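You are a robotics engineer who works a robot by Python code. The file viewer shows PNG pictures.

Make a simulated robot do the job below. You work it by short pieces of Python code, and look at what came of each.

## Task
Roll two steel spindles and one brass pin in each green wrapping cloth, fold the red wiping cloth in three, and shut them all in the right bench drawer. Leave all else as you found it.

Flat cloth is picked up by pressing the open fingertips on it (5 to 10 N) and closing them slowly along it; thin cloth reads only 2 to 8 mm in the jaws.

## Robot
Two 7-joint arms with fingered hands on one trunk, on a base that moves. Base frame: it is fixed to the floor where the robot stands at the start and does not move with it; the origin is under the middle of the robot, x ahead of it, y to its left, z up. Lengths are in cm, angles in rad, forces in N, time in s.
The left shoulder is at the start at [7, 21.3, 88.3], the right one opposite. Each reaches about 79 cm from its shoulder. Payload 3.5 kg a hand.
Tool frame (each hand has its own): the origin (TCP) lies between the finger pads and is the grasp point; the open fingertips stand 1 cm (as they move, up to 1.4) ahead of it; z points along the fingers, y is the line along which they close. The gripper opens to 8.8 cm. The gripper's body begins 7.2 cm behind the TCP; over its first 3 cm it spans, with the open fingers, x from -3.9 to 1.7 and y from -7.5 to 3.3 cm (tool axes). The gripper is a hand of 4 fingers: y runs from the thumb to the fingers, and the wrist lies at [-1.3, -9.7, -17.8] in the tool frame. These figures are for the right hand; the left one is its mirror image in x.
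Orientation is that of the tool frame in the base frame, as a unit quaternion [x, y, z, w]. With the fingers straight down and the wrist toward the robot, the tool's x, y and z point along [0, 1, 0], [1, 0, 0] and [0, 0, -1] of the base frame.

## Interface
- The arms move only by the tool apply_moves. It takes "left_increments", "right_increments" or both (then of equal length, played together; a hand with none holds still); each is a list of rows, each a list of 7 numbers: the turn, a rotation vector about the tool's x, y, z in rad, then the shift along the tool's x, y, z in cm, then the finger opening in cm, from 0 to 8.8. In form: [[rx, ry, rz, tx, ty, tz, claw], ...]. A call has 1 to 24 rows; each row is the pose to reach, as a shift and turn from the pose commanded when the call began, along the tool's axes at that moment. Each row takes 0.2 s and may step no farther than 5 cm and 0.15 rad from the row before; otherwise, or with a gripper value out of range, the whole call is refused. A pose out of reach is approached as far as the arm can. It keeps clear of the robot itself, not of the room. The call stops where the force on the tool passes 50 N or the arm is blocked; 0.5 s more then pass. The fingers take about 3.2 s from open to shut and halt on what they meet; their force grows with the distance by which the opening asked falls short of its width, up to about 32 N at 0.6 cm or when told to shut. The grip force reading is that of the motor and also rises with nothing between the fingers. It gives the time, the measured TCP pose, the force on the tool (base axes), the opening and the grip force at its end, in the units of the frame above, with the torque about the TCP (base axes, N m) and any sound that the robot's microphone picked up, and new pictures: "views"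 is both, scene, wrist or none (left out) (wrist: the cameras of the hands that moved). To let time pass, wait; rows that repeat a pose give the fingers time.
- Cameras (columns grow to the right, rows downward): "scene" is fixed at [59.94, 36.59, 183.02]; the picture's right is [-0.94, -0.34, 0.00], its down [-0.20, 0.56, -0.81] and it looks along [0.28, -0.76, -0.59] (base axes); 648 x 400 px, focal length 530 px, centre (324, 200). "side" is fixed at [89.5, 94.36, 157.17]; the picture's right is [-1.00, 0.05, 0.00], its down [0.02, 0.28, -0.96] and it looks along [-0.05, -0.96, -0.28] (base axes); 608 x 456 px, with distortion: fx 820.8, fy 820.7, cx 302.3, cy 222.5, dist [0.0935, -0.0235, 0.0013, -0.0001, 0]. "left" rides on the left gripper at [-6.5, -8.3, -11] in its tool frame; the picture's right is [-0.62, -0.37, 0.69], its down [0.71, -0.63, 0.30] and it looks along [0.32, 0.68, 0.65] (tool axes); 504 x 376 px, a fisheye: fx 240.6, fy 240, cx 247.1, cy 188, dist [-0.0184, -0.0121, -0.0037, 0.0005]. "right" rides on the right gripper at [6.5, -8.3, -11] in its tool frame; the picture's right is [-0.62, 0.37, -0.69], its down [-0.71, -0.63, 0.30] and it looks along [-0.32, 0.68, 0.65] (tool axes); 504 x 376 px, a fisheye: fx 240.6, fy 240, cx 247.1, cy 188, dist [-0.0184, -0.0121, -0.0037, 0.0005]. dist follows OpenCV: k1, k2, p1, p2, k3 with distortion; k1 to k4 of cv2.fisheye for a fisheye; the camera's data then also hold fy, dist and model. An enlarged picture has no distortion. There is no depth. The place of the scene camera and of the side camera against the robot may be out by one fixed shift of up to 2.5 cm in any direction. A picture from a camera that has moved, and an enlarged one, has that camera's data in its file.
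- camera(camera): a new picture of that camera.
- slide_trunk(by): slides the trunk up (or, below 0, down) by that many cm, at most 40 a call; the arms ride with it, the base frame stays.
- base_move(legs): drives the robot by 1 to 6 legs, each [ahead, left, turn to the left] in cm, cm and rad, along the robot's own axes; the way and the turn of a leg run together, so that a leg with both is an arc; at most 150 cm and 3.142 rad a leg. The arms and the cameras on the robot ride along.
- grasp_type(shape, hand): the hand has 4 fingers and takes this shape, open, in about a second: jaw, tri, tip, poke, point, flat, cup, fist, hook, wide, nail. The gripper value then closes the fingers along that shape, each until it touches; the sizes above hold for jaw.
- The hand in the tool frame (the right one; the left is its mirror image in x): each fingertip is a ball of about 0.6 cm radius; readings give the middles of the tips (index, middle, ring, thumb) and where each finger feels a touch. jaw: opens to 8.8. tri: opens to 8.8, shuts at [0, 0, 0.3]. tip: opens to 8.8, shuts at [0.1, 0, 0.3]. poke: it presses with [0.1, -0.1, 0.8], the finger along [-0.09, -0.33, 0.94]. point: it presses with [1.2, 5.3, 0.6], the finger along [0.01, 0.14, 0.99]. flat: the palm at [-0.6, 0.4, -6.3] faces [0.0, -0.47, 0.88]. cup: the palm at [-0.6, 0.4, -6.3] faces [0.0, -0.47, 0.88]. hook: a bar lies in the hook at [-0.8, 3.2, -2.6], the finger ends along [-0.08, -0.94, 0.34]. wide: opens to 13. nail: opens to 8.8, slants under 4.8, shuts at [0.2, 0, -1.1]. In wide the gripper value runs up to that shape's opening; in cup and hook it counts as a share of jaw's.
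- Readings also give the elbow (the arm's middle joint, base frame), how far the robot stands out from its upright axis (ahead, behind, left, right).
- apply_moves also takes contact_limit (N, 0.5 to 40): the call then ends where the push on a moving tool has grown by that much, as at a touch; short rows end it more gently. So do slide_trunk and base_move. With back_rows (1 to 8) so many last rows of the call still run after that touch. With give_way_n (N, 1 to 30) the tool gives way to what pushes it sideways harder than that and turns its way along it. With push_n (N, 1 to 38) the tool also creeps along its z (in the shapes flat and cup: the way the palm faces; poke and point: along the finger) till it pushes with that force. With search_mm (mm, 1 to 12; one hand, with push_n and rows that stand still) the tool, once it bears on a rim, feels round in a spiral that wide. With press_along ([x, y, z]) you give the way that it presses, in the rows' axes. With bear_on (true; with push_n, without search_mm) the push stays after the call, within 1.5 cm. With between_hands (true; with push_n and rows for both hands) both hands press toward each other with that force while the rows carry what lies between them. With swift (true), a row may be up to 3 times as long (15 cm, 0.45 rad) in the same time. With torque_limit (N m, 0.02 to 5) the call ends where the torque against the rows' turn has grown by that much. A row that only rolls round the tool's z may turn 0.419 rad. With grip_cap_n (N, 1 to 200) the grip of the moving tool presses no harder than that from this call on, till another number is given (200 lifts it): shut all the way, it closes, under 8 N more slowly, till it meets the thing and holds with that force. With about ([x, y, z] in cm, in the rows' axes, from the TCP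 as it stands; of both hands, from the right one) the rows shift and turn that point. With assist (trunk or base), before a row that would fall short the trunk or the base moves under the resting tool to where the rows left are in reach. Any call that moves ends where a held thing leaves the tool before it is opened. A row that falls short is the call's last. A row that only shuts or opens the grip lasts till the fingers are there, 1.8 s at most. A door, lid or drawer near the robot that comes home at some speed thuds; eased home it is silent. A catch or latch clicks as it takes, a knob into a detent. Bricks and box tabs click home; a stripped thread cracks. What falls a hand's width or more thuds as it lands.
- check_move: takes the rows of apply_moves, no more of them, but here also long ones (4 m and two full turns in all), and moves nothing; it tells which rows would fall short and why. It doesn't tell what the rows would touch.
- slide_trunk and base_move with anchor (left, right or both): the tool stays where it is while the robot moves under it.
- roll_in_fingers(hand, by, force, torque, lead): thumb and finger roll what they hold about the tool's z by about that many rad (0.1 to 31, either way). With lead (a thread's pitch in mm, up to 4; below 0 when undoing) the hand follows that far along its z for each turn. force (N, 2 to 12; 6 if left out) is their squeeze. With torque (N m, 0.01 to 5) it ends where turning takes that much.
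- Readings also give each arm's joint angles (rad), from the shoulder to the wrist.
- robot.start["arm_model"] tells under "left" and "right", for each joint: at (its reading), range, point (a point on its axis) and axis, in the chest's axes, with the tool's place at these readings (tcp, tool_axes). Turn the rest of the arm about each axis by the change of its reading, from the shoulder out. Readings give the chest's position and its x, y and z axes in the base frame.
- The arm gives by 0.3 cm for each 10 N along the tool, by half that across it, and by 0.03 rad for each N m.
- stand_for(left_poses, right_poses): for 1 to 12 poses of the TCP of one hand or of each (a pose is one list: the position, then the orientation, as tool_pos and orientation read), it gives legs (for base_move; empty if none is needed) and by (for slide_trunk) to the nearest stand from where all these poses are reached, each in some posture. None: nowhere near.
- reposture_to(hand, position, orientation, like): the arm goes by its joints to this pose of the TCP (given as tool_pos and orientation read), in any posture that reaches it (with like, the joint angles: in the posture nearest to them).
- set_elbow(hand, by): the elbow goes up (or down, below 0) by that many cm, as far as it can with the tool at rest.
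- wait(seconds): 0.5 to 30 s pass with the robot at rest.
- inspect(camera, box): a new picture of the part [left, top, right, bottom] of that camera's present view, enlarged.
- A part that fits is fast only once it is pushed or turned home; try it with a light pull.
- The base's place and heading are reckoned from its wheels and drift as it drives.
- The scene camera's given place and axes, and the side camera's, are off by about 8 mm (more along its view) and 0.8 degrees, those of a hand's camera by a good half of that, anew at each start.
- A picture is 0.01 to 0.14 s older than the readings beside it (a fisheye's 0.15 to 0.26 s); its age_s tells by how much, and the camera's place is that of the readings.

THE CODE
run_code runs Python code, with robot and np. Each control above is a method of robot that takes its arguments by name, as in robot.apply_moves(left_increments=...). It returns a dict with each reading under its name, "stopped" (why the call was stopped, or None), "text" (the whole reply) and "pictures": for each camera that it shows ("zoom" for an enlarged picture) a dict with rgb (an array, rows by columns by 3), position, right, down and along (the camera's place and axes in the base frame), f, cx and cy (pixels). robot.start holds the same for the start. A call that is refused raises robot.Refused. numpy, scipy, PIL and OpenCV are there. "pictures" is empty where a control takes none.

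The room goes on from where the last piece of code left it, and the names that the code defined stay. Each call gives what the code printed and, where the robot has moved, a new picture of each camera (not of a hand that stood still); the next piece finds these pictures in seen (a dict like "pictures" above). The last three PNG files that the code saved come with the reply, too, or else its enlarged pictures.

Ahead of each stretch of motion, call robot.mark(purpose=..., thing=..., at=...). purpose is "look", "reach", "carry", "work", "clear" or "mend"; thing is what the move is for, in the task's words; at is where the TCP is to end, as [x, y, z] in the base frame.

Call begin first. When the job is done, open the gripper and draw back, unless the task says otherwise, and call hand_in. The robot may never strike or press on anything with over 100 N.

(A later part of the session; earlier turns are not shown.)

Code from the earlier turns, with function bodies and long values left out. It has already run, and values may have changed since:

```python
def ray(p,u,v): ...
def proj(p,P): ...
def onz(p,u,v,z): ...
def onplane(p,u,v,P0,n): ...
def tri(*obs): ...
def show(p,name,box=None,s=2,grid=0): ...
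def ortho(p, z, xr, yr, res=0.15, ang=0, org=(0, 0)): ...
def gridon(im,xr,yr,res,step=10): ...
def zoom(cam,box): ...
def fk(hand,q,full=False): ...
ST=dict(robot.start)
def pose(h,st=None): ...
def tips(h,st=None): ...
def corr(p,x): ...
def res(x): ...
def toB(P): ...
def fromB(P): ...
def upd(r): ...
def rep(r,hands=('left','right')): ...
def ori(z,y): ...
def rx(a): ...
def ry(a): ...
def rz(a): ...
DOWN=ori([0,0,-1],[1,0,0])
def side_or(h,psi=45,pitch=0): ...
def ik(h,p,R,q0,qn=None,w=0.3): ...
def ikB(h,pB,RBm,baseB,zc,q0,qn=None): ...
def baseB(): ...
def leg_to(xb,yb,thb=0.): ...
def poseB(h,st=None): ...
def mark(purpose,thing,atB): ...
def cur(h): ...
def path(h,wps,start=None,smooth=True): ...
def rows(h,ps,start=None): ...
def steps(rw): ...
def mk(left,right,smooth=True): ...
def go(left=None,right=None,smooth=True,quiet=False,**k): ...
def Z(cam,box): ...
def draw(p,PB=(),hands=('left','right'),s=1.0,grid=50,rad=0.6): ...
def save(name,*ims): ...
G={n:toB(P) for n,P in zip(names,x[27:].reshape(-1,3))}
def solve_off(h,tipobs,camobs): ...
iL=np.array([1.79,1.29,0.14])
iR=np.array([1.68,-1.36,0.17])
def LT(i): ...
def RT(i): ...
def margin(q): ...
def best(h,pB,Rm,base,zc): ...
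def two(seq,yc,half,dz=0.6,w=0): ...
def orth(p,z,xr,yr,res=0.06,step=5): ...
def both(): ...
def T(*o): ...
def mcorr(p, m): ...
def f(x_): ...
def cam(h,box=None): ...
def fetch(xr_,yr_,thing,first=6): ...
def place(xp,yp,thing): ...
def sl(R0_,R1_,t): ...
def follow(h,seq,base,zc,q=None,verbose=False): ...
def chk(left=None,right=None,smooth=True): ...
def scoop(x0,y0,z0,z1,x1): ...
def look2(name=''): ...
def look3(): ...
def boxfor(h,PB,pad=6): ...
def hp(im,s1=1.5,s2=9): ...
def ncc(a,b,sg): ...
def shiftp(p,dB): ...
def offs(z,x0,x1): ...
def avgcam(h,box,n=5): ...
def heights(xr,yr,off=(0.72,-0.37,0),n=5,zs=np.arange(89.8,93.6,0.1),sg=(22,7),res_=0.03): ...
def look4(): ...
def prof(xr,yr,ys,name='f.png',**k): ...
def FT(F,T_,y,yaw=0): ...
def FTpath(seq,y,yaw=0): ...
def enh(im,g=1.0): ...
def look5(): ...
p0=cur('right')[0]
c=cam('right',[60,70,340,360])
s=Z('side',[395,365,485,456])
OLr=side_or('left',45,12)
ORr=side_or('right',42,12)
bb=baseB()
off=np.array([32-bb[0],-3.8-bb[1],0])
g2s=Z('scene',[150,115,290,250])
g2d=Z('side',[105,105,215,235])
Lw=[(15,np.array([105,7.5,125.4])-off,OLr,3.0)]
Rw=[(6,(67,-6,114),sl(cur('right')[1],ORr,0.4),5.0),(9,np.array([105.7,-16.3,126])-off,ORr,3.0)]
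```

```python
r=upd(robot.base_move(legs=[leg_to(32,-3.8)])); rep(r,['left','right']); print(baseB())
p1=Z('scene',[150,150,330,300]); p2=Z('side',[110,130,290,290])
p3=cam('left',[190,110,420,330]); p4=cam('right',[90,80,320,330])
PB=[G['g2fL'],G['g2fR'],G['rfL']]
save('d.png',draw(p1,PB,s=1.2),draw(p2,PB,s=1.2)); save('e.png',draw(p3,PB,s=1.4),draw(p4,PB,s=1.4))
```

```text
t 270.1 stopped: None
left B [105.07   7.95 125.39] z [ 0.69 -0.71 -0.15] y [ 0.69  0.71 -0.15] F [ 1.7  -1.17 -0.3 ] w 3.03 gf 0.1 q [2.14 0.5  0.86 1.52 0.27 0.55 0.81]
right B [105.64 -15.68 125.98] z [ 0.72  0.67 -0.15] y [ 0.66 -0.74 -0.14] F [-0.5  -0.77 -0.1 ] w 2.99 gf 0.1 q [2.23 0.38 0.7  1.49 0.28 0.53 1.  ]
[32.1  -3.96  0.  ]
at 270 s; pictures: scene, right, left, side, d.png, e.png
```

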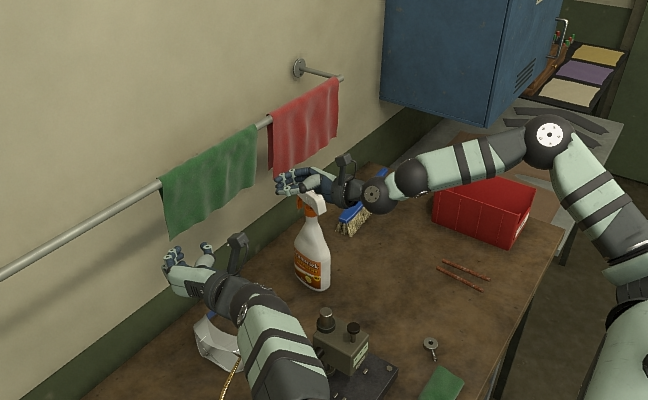

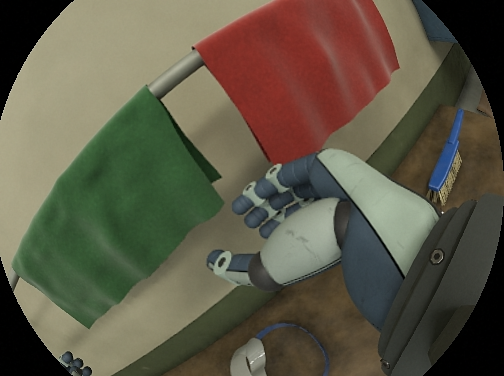

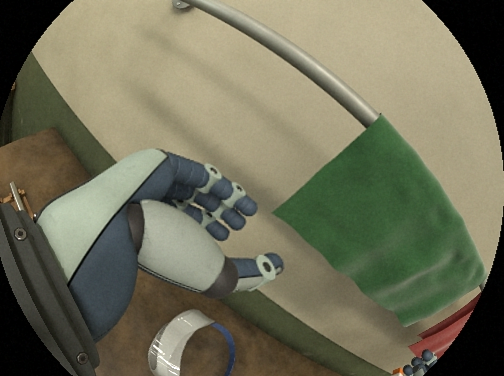

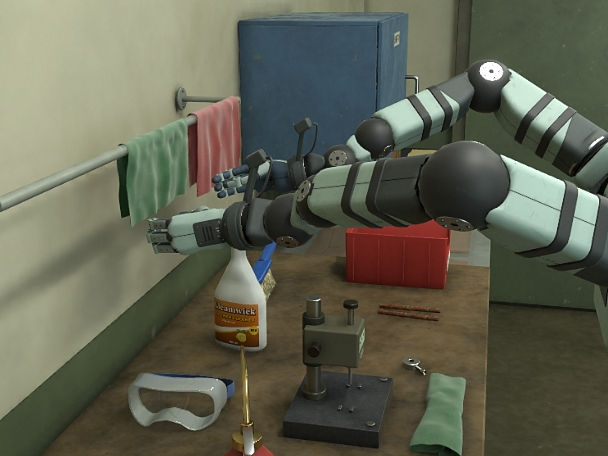

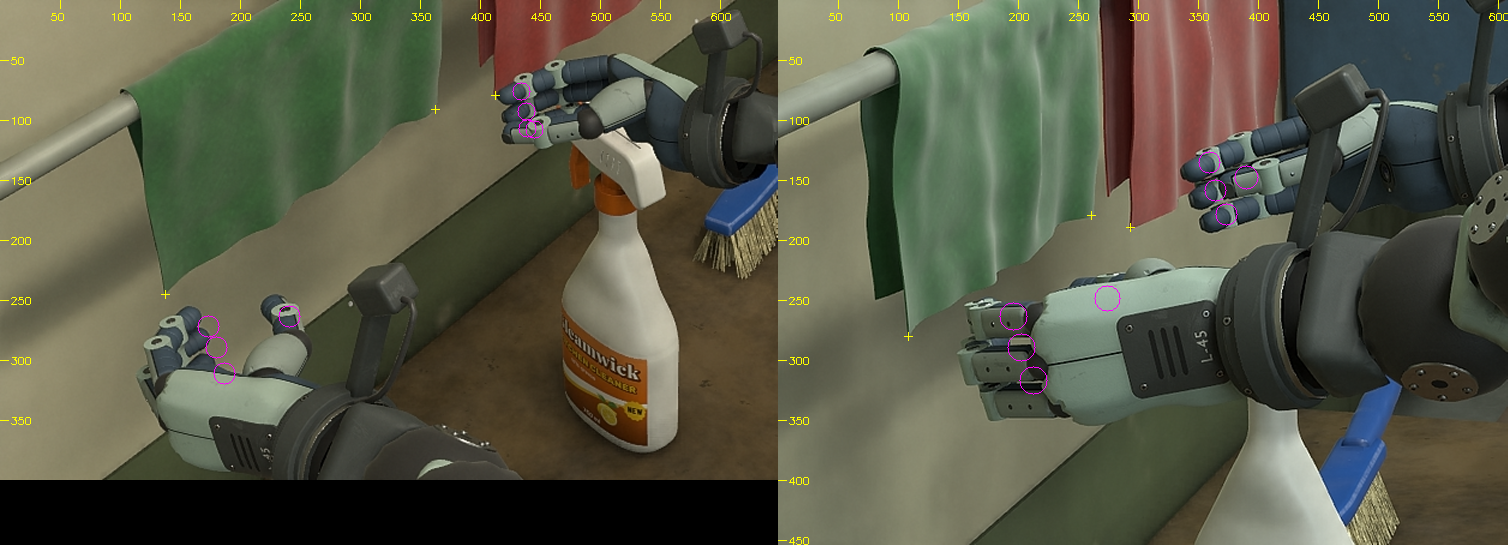

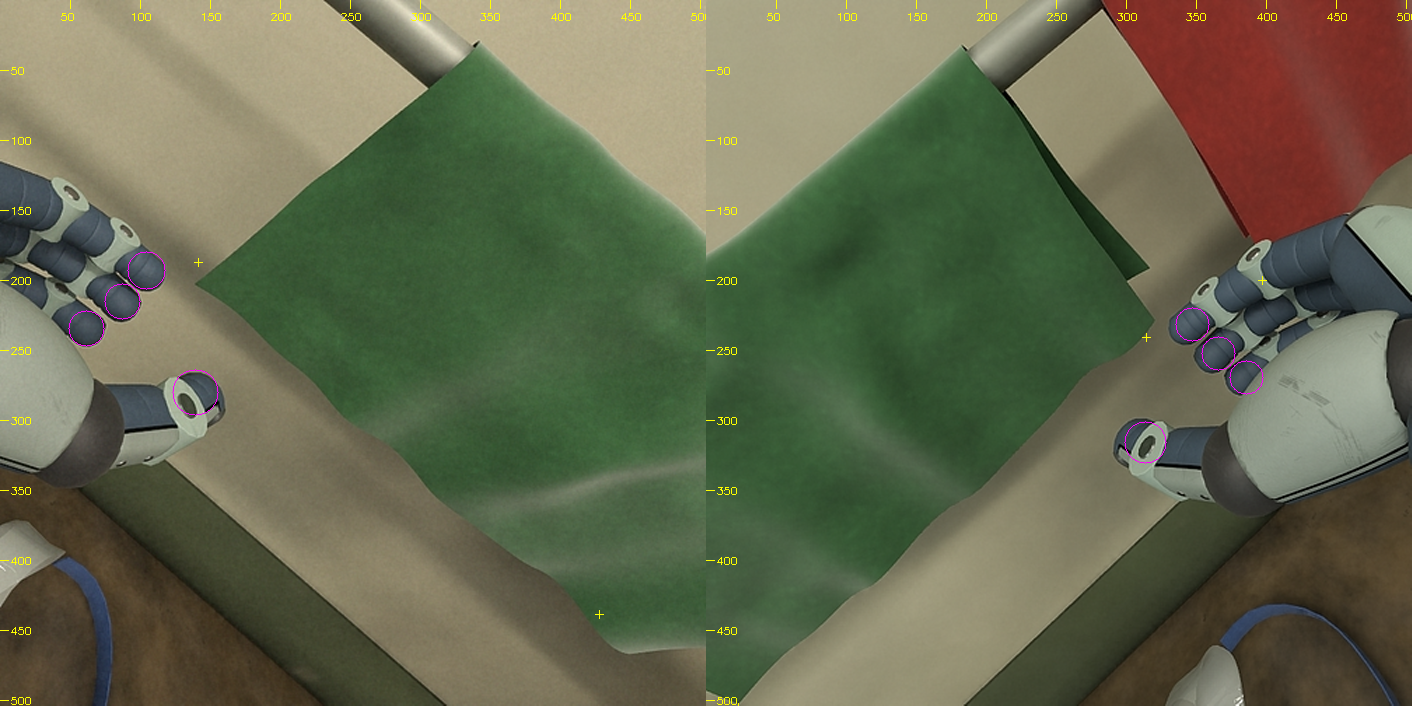

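```python
dL,eL=solve_off('left',[(p1,0,161,267),(p1,3,228,256)],[(p3,G['g2fL'],140,203)])
dR,eR=solve_off('right',[(p1,0,426,77),(p2,0,344,142),(p2,1,350,165),(p2,2,360,186)],[(p4,G['g2fR'],320,229)])
print(dL,eL,dR,eR)
p4c=shiftp(p4,dR); p3c=shiftp(p3,dL)
print('fR',T((p4c,320,229),(g2s,428,205),(g2d,391,307)))
print('fL',T((p3c,140,203),(g2s,176,376),(g2d,203,432)))
for xx in(114,114.5,115,115.5): print(xx,toB(onplane(p4c,316.4,191.4,fromB([xx,0,0]),fromB([1,0,0]))),toB(onplane(g2d,169,393,fromB([xx,0,0]),fromB([1,0,0]))))
```

```text
[0.43 0.55 0.67] [0.08 0.1  0.02] [ 0.62  0.61 -0.36] [0.37 0.16 0.1  0.05 0.38]
fR (array([113.12, -15.35, 123.57]), [0.24, 0.17, 0.08])
fL (array([112.53,   7.64, 123.79]), [0.03, 0.01, 0.03])
114 [114.   -16.8  125.53] [114.     7.54 125.36]
114.5 [114.5  -16.81 125.3 ] [114.5    6.54 125.05]
115 [115.   -16.82 125.06] [115.     5.54 124.74]
115.5 [115.5  -16.83 124.83] [115.5    4.55 124.43]
at 270 s; pictures: none, as the robot has not moved
```

```python
LT=np.array([113.75,6.2,126.0])-iL-dL; RT=np.array([114.1,-13.95,125.8])-iR-dR; print(LT,RT,iL,iR)
mark('reach','green wrapping cloth',LT)
r=go([(5,LT+[0,3.1,0],OLr,3.0)],[(5,RT+[0,-2.8,0],ORr,3.0)])
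def lookrail(bs,bd):
    p1=Z('scene',bs); p2=Z('side',bd); p3=cam('left',[190,130,350,310]); p4=cam('right',[150,130,310,310])
    save('d.png',draw(p1,s=1.2,hands=()),draw(p2,s=1.2,hands=())); save('e.png',draw(p3,s=1.4,hands=()),draw(p4,s=1.4,hands=())); return p1,p2,p3,p4
pp=lookrail([140,140,290,270],[105,150,225,250])
```

```text
[111.53   4.36 125.19] [111.8  -13.2  125.99] [1.79 1.29 0.14] [ 1.68 -1.36  0.17]
t 272.2 stopped: None
left B [111.56   7.47 125.14] z [ 0.69 -0.71 -0.15] y [ 0.69  0.71 -0.15] F [ 1.72 -1.27 -1.3 ] w 3.03 gf 0.0 q [2.   0.34 0.87 1.12 0.21 0.35 0.79]
right B [111.93 -16.03 125.94] z [ 0.72  0.67 -0.15] y [ 0.66 -0.74 -0.14] F [-0.57 -0.9  -0.1 ] w 2.99 gf 0.1 q [2.07 0.26 0.7  1.1  0.21 0.33 0.95]
at 272 s; pictures: scene, right, left, side, d.png, e.png
```

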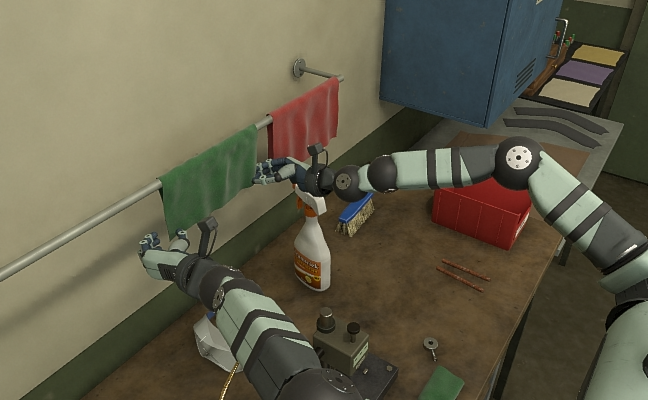

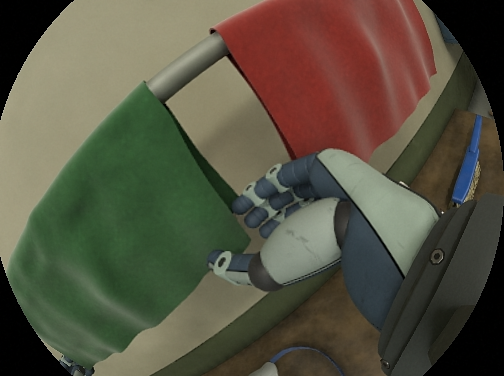

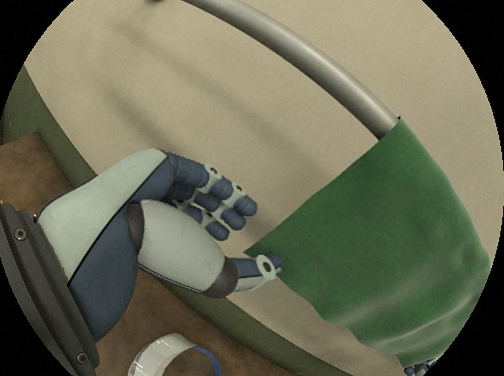

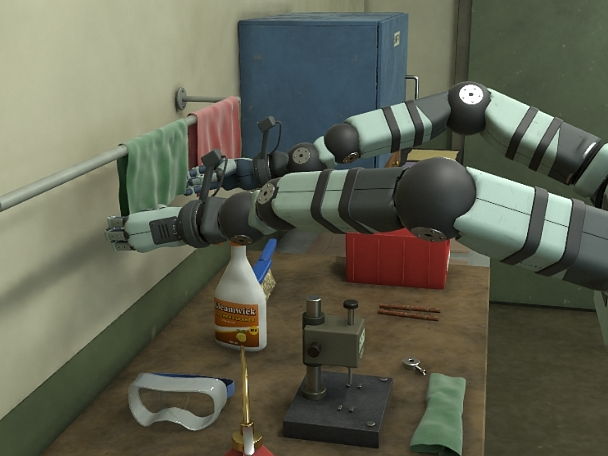

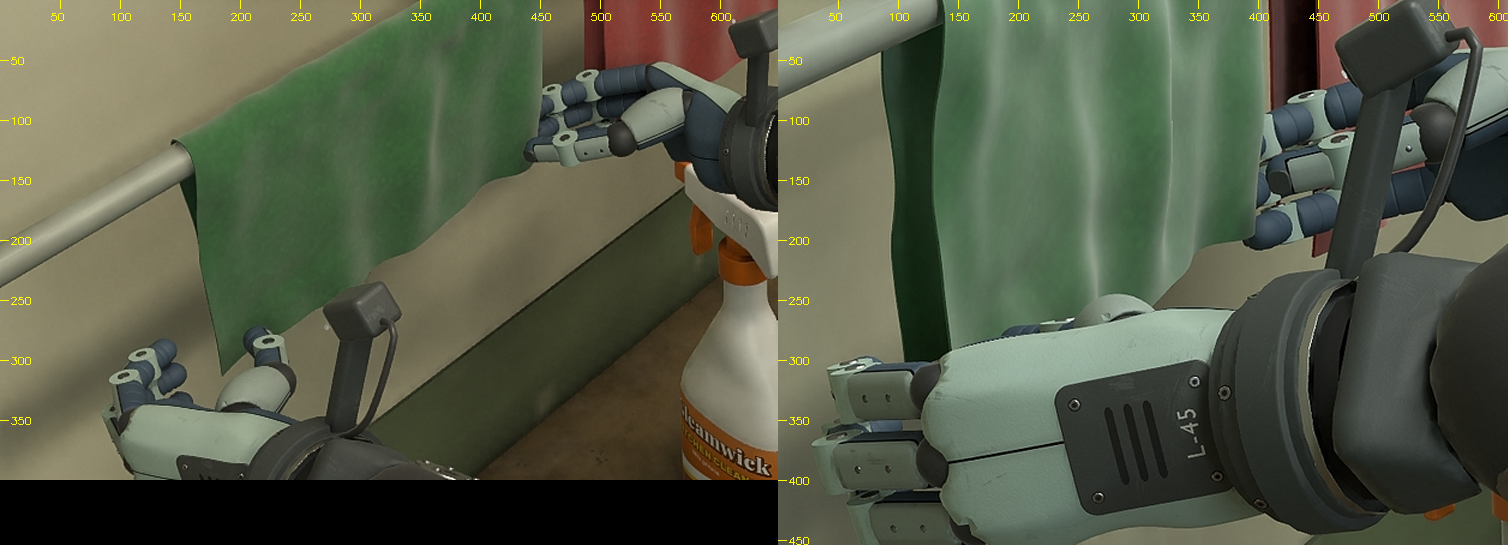

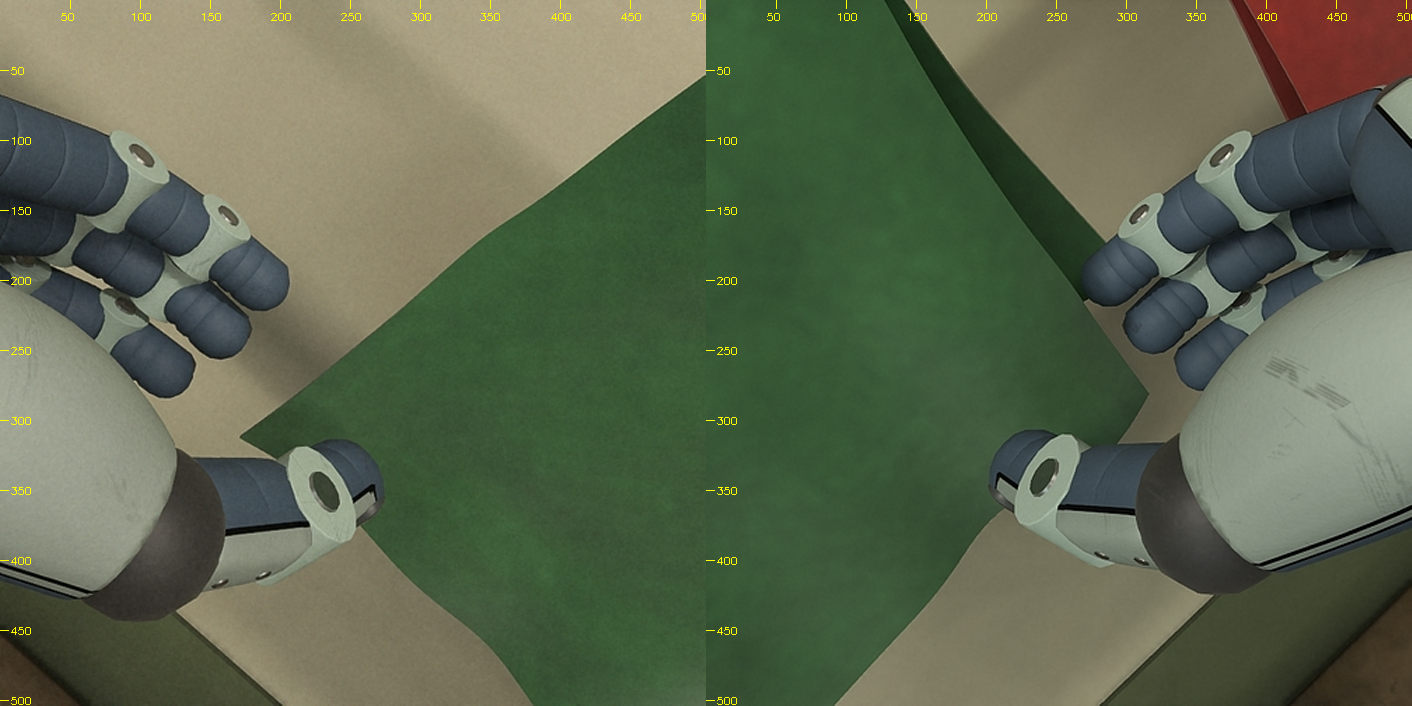

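```python
r=go([(4,LT,OLr,3.0)],[(4,RT,ORr,3.0)])
pp=lookrail([140,140,290,270],[105,150,225,250])
```

```text
t 274.1 stopped: None
left B [111.41   4.45 125.35] z [ 0.69 -0.71 -0.15] y [ 0.69  0.71 -0.15] F [ 2.01 -1.19 -0.7 ] w 3.03 gf 0.0 q [1.99 0.27 0.9  1.09 0.26 0.37 0.81]
right B [111.64 -13.15 126.12] z [ 0.73  0.67 -0.15] y [ 0.65 -0.74 -0.14] F [-0.34 -0.62 -0.4 ] w 2.99 gf 0.0 q [2.07 0.2  0.73 1.09 0.28 0.35 0.99]
at 274 s; pictures: scene, right, left, side, d.png, e.png
```

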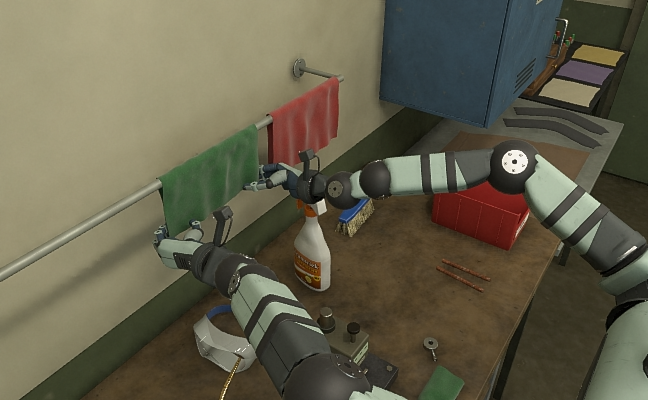

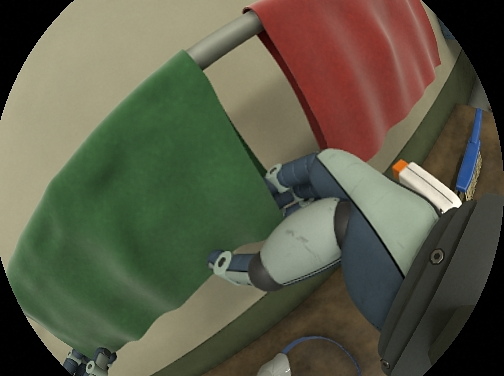

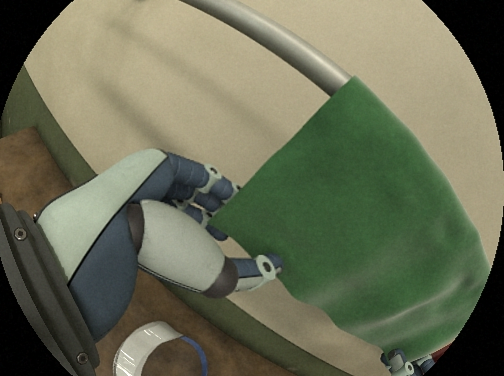

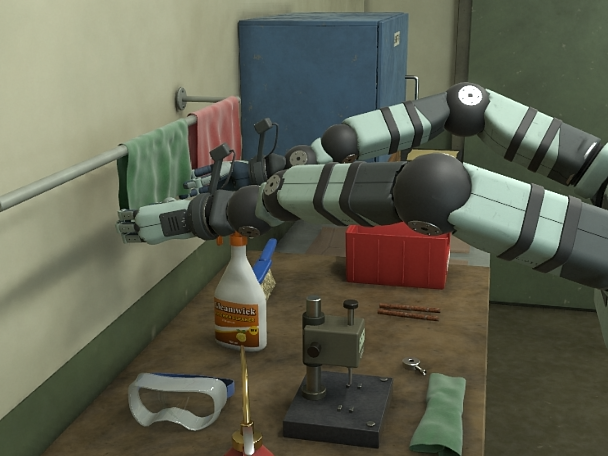

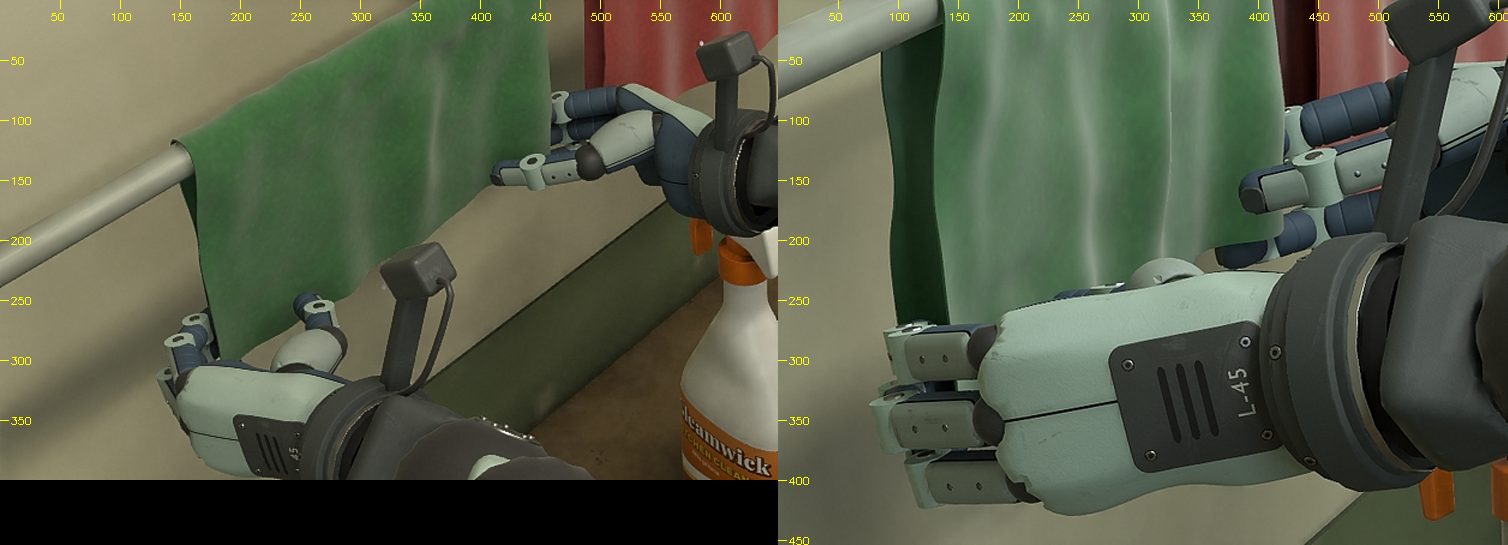

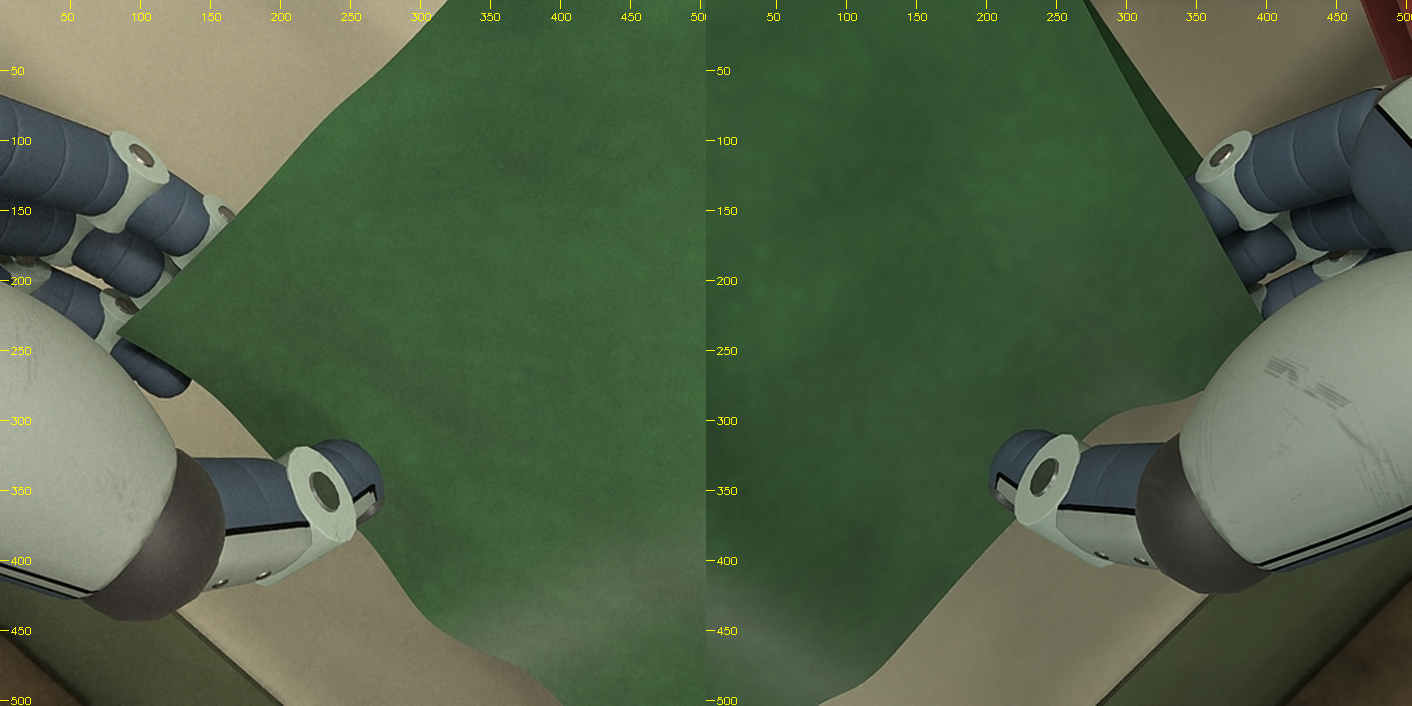

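```python
r=go([(5,LT+[0.4,0.7,0],OLr,0),(2,None,None,0)],[(5,RT+[0.3,-0.7,0],ORr,0),(2,None,None,0)],grip_cap_n=15)
pp=lookrail([140,140,290,270],[105,150,225,250])
```

```text
t 276.0 stopped: None
left B [111.93   5.05 125.19] z [ 0.69 -0.71 -0.15] y [ 0.7   0.7  -0.15] F [ 1.86 -1.02 -0.3 ] w 0.0 gf 7.8 q [1.98 0.27 0.89 1.06 0.23 0.34 0.8 ]
right B [112.12 -13.97 126.02] z [ 0.73  0.67 -0.15] y [ 0.65 -0.74 -0.14] F [-0.44 -0.65 -0.2 ] w 0.0 gf 10.3 q [2.06 0.21 0.73 1.06 0.26 0.34 0.98]
at 277 s; pictures: scene, right, left, side, d.png, e.png
```

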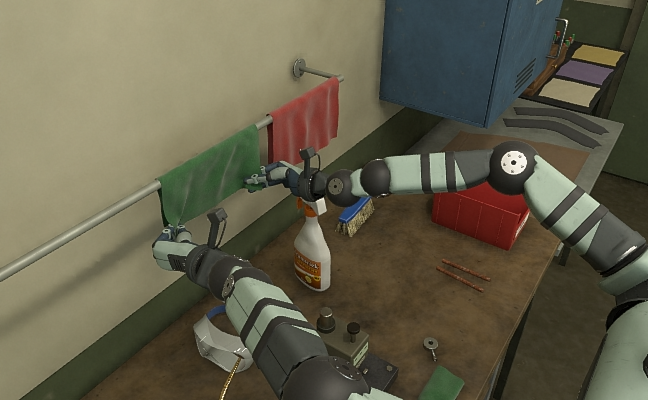

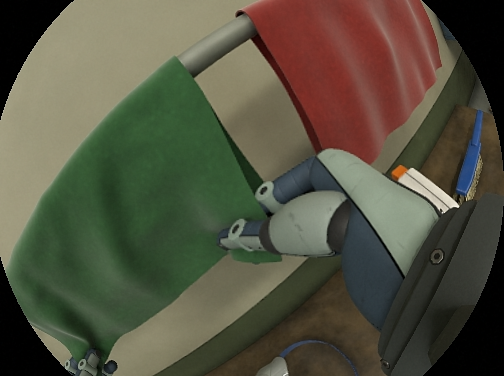

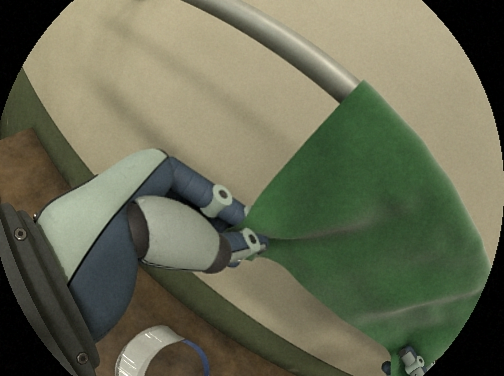

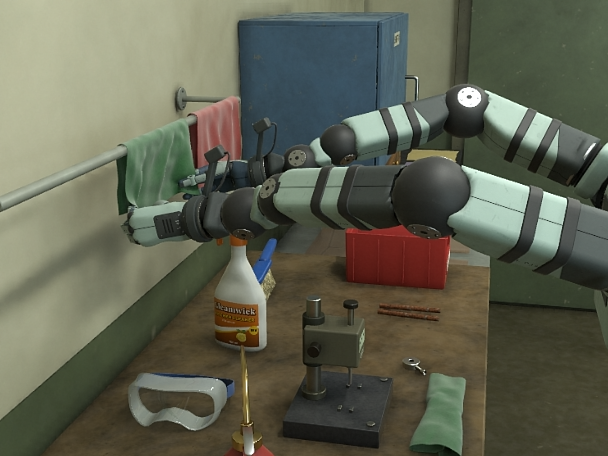

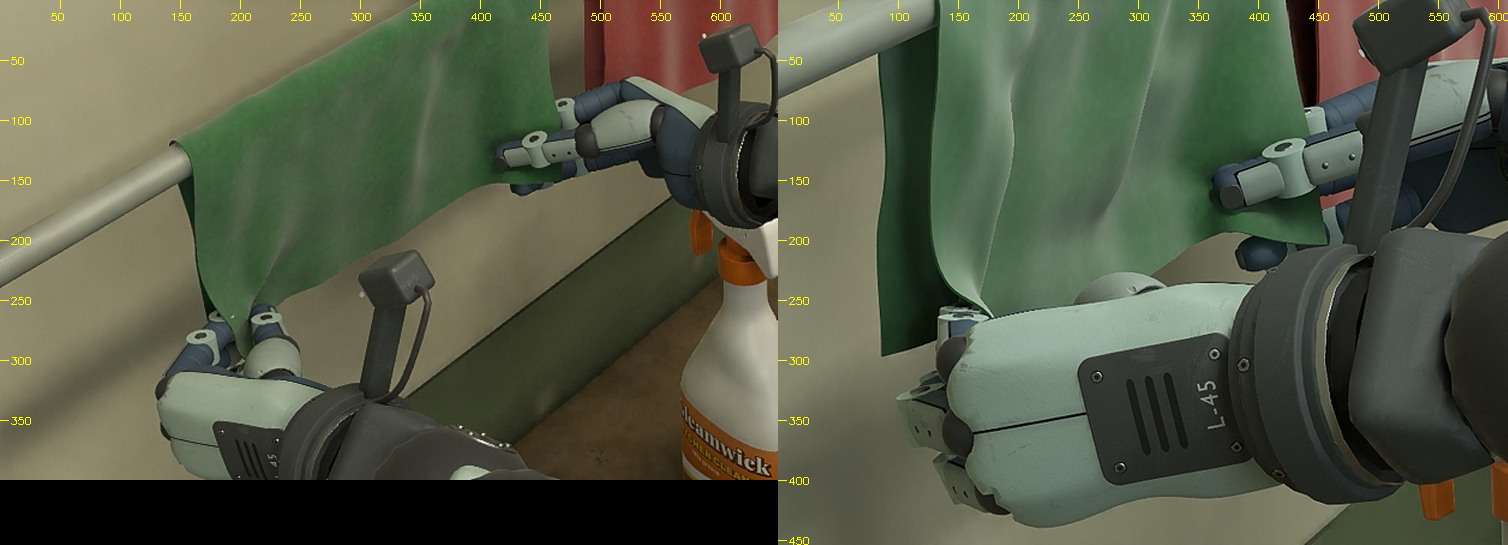

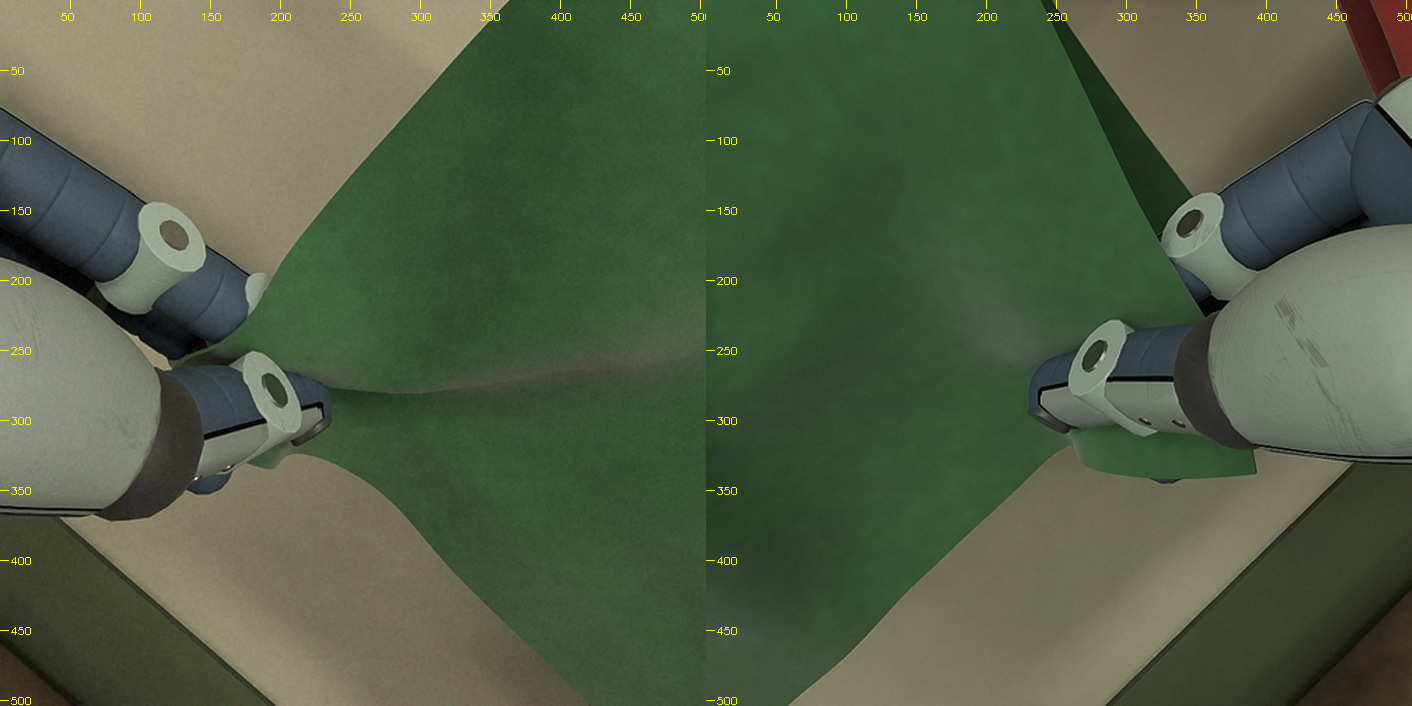

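```python
mark('carry','green wrapping cloth',[83,29,113.5])
L_,R_=two([(4,107,129,18),(4,102,135.5,26),(4,96,139.5,30)],-4.45,9.55,dz=0.8)
chk(L_,R_)
r=go(L_,R_)
save('d.png',draw(Z('scene',[120,100,360,300]),s=1.1,hands=()),draw(Z('side',[90,80,330,290]),s=1.1,hands=()))
```

```text
{'left_increments': (12, (2.17, 0.035)), 'right_increments': (12, (2.18, 0.035))} ['every row is in reach']
t 279.9 stopped: None
left B [ 96.1    5.06 139.46] z [ 0.61 -0.7  -0.36] y [ 0.61  0.71 -0.35] F [ 1.87 -0.71 -0.7 ] w 0.0 gf 15.0 q [ 2.53  0.41  1.08  1.46  0.92 -0.04  1.06]
right B [ 96.34 -13.93 140.19] z [ 0.61  0.71 -0.36] y [ 0.61 -0.71 -0.35] F [-0.18 -0.47 -0.3 ] w 0.0 gf 14.5 q [ 2.64  0.38  0.87  1.48  0.75 -0.13  1.13]
at 281 s; pictures: scene, right, left, side, d.png
```

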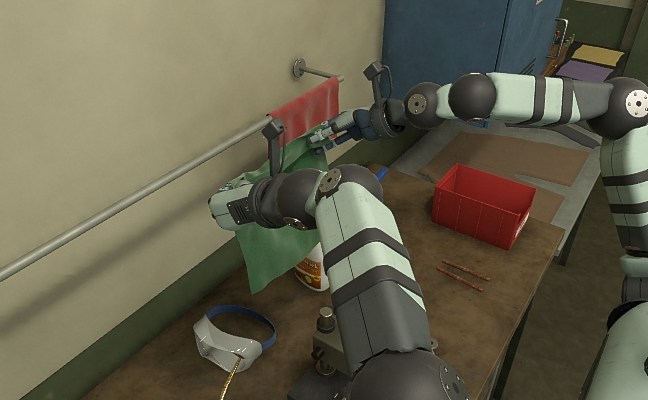

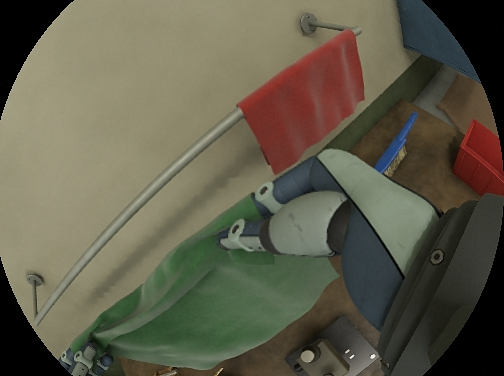

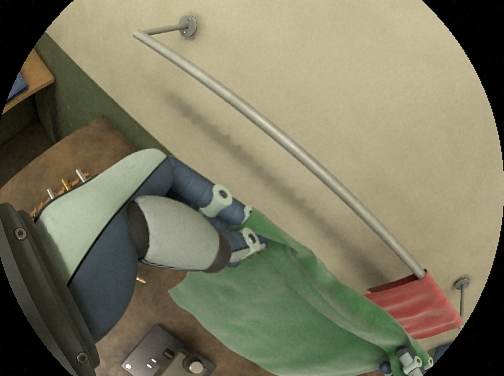

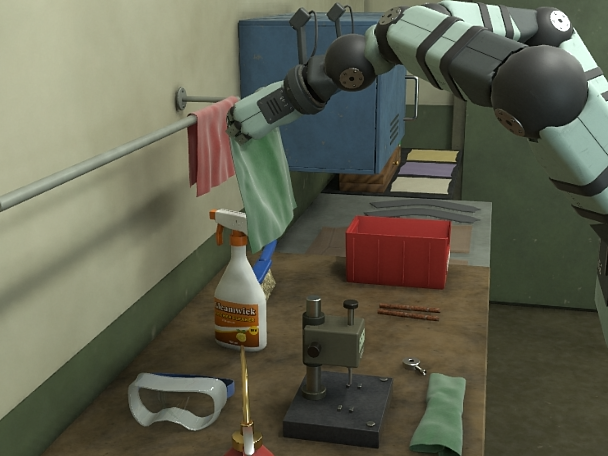

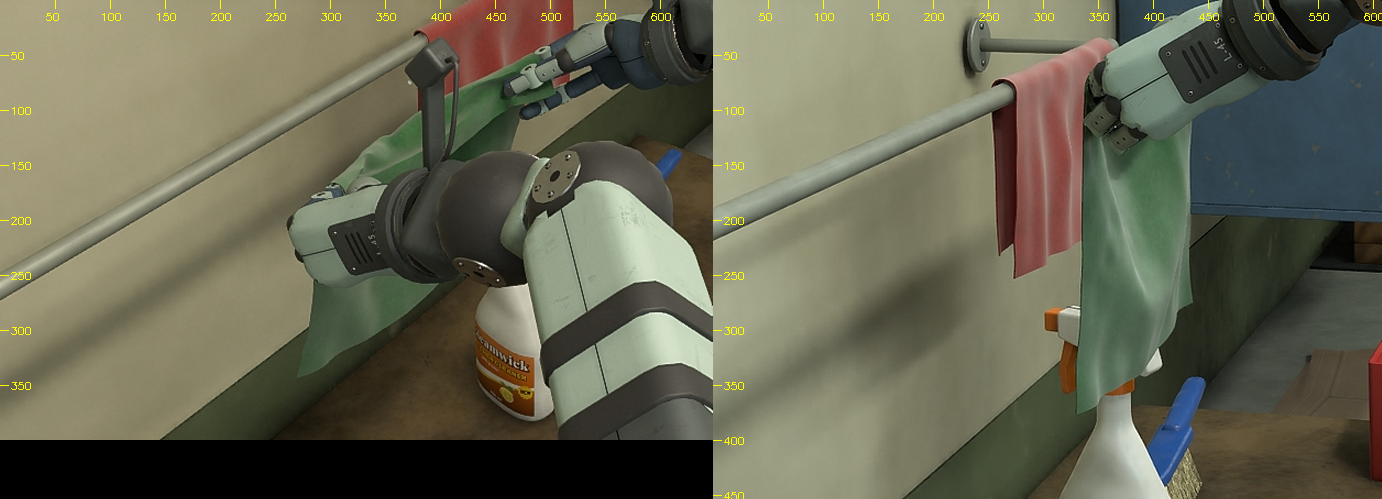

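```python
r=upd(robot.base_move(legs=[leg_to(15,19.5)])); rep(r,['left','right']); print(baseB())
b=cam('left'); c=cam('right')
save('d.png',draw(b,s=1.4,hands=()),draw(c,s=1.4,hands=()))
save('e.png',orth(b,90.0,(55,100),(-25,55),0.1),orth(shiftp(c,(-0.72,0.37,-0.5)),90.0,(55,100),(-25,55),0.1))
```

```text
t 286.7 stopped: None
left B [ 79.    28.76 139.55] z [ 0.61 -0.7  -0.36] y [ 0.61  0.71 -0.35] F [ 1.61 -0.89 -0.6 ] w 0.0 gf 14.9 q [ 2.53  0.41  1.08  1.46  0.92 -0.04  1.06]
right B [ 79.23   9.76 140.25] z [ 0.61  0.71 -0.35] y [ 0.62 -0.7  -0.35] F [-0.64 -1.02 -1.  ] w 0.0 gf 15.3 q [ 2.64  0.38  0.87  1.48  0.75 -0.14  1.13]
[15.07 19.87  0.  ]
at 288 s; pictures: scene, right, left, side, d.png, e.png
```

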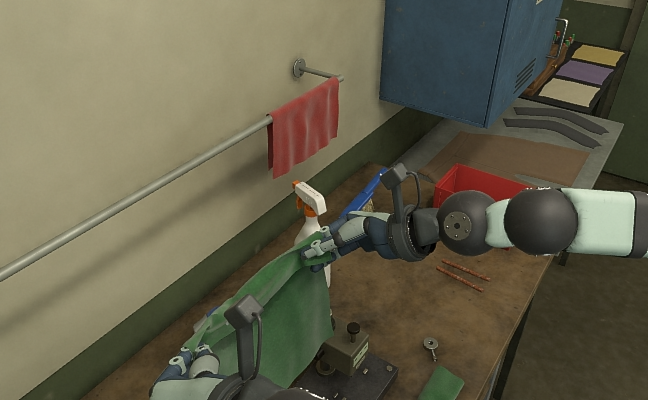

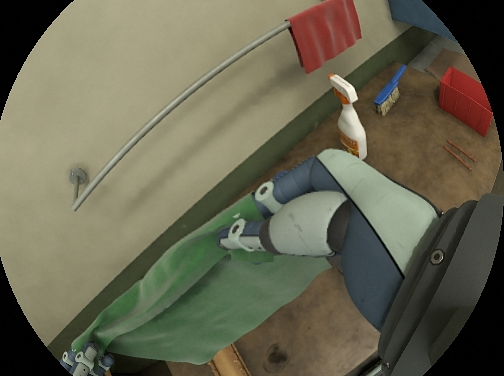

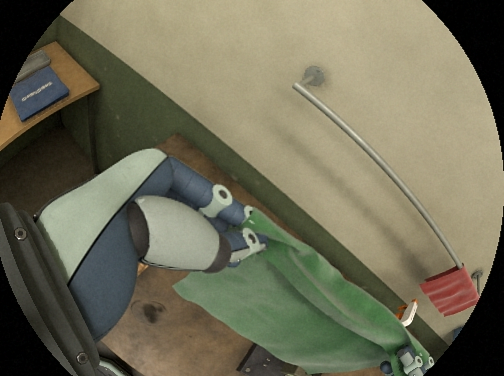

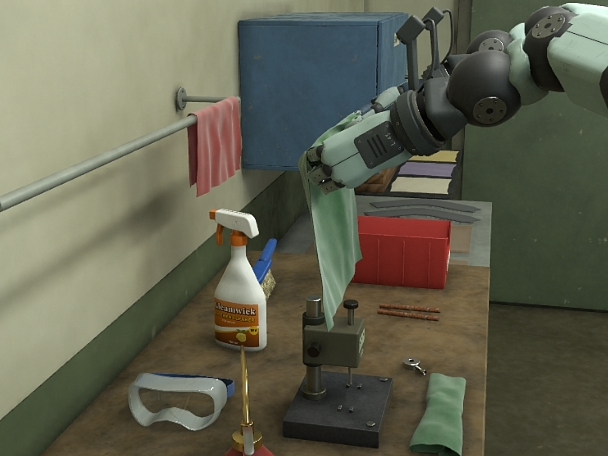

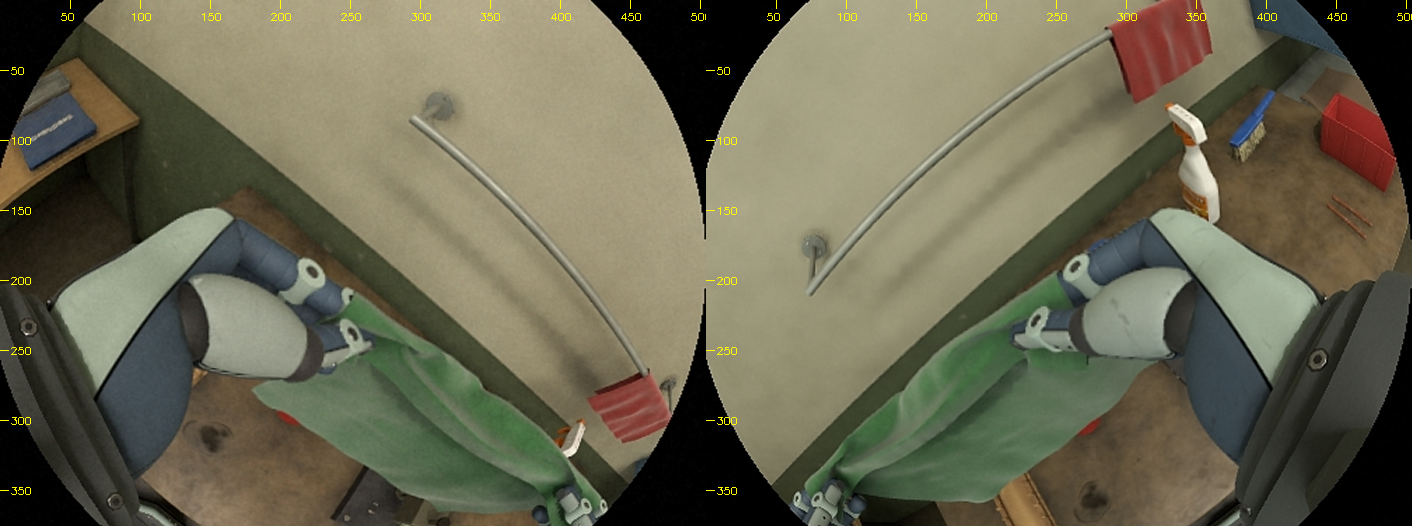

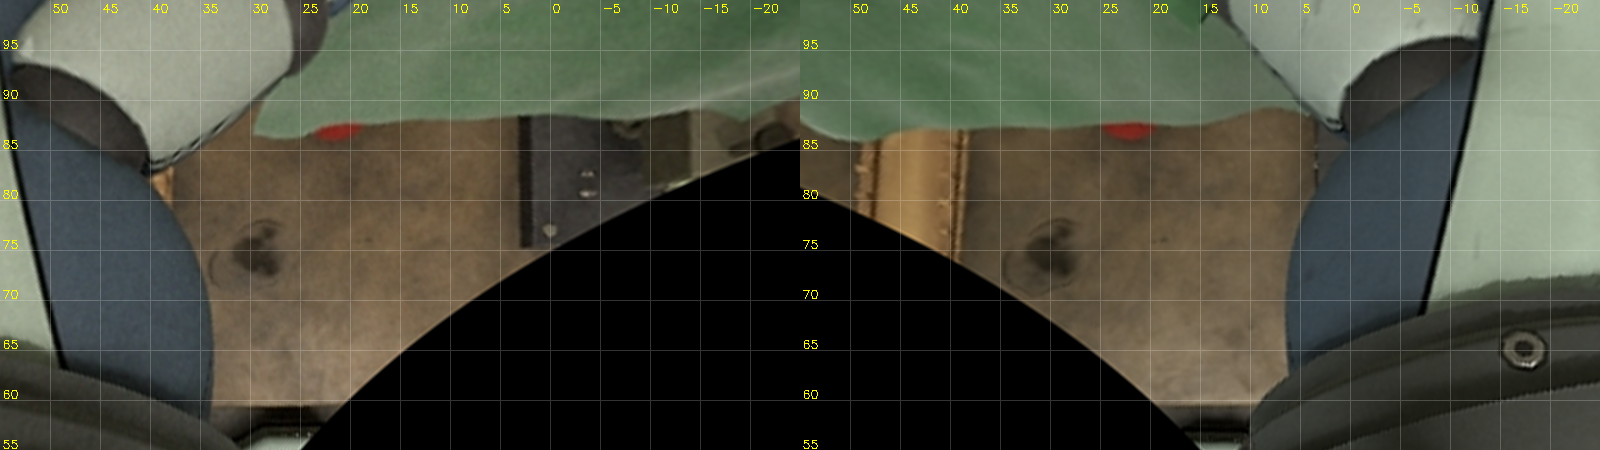

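```python
L_,R_=two([(10,82.5,113.5,50)],19.6,9.6,dz=0.7)
chk(L_,R_); r=go(L_,R_)
b=cam('left'); c=cam('right')
save('d.png',draw(b,s=1.5,hands=()),draw(c,s=1.5,hands=()))
```

```text
{'left_increments': (10, (2.63, 0.035)), 'right_increments': (10, (2.63, 0.035))} ['every row is in reach']
t 291.8 stopped: None
left B [ 82.61  29.16 113.46] z [ 0.46 -0.71 -0.54] y [ 0.45  0.71 -0.54] F [ 2.01 -0.46 -0.4 ] w 0.0 gf 14.7 q [2.1  0.38 0.94 1.43 0.74 0.   1.08]
right B [ 82.89  10.04 114.12] z [ 0.46  0.71 -0.54] y [ 0.45 -0.71 -0.54] F [-0.41 -0.74 -0.3 ] w 0.0 gf 14.6 q [ 2.19  0.32  0.76  1.44  0.61 -0.07  1.17]
at 292 s; pictures: scene, right, left, side, d.png
```

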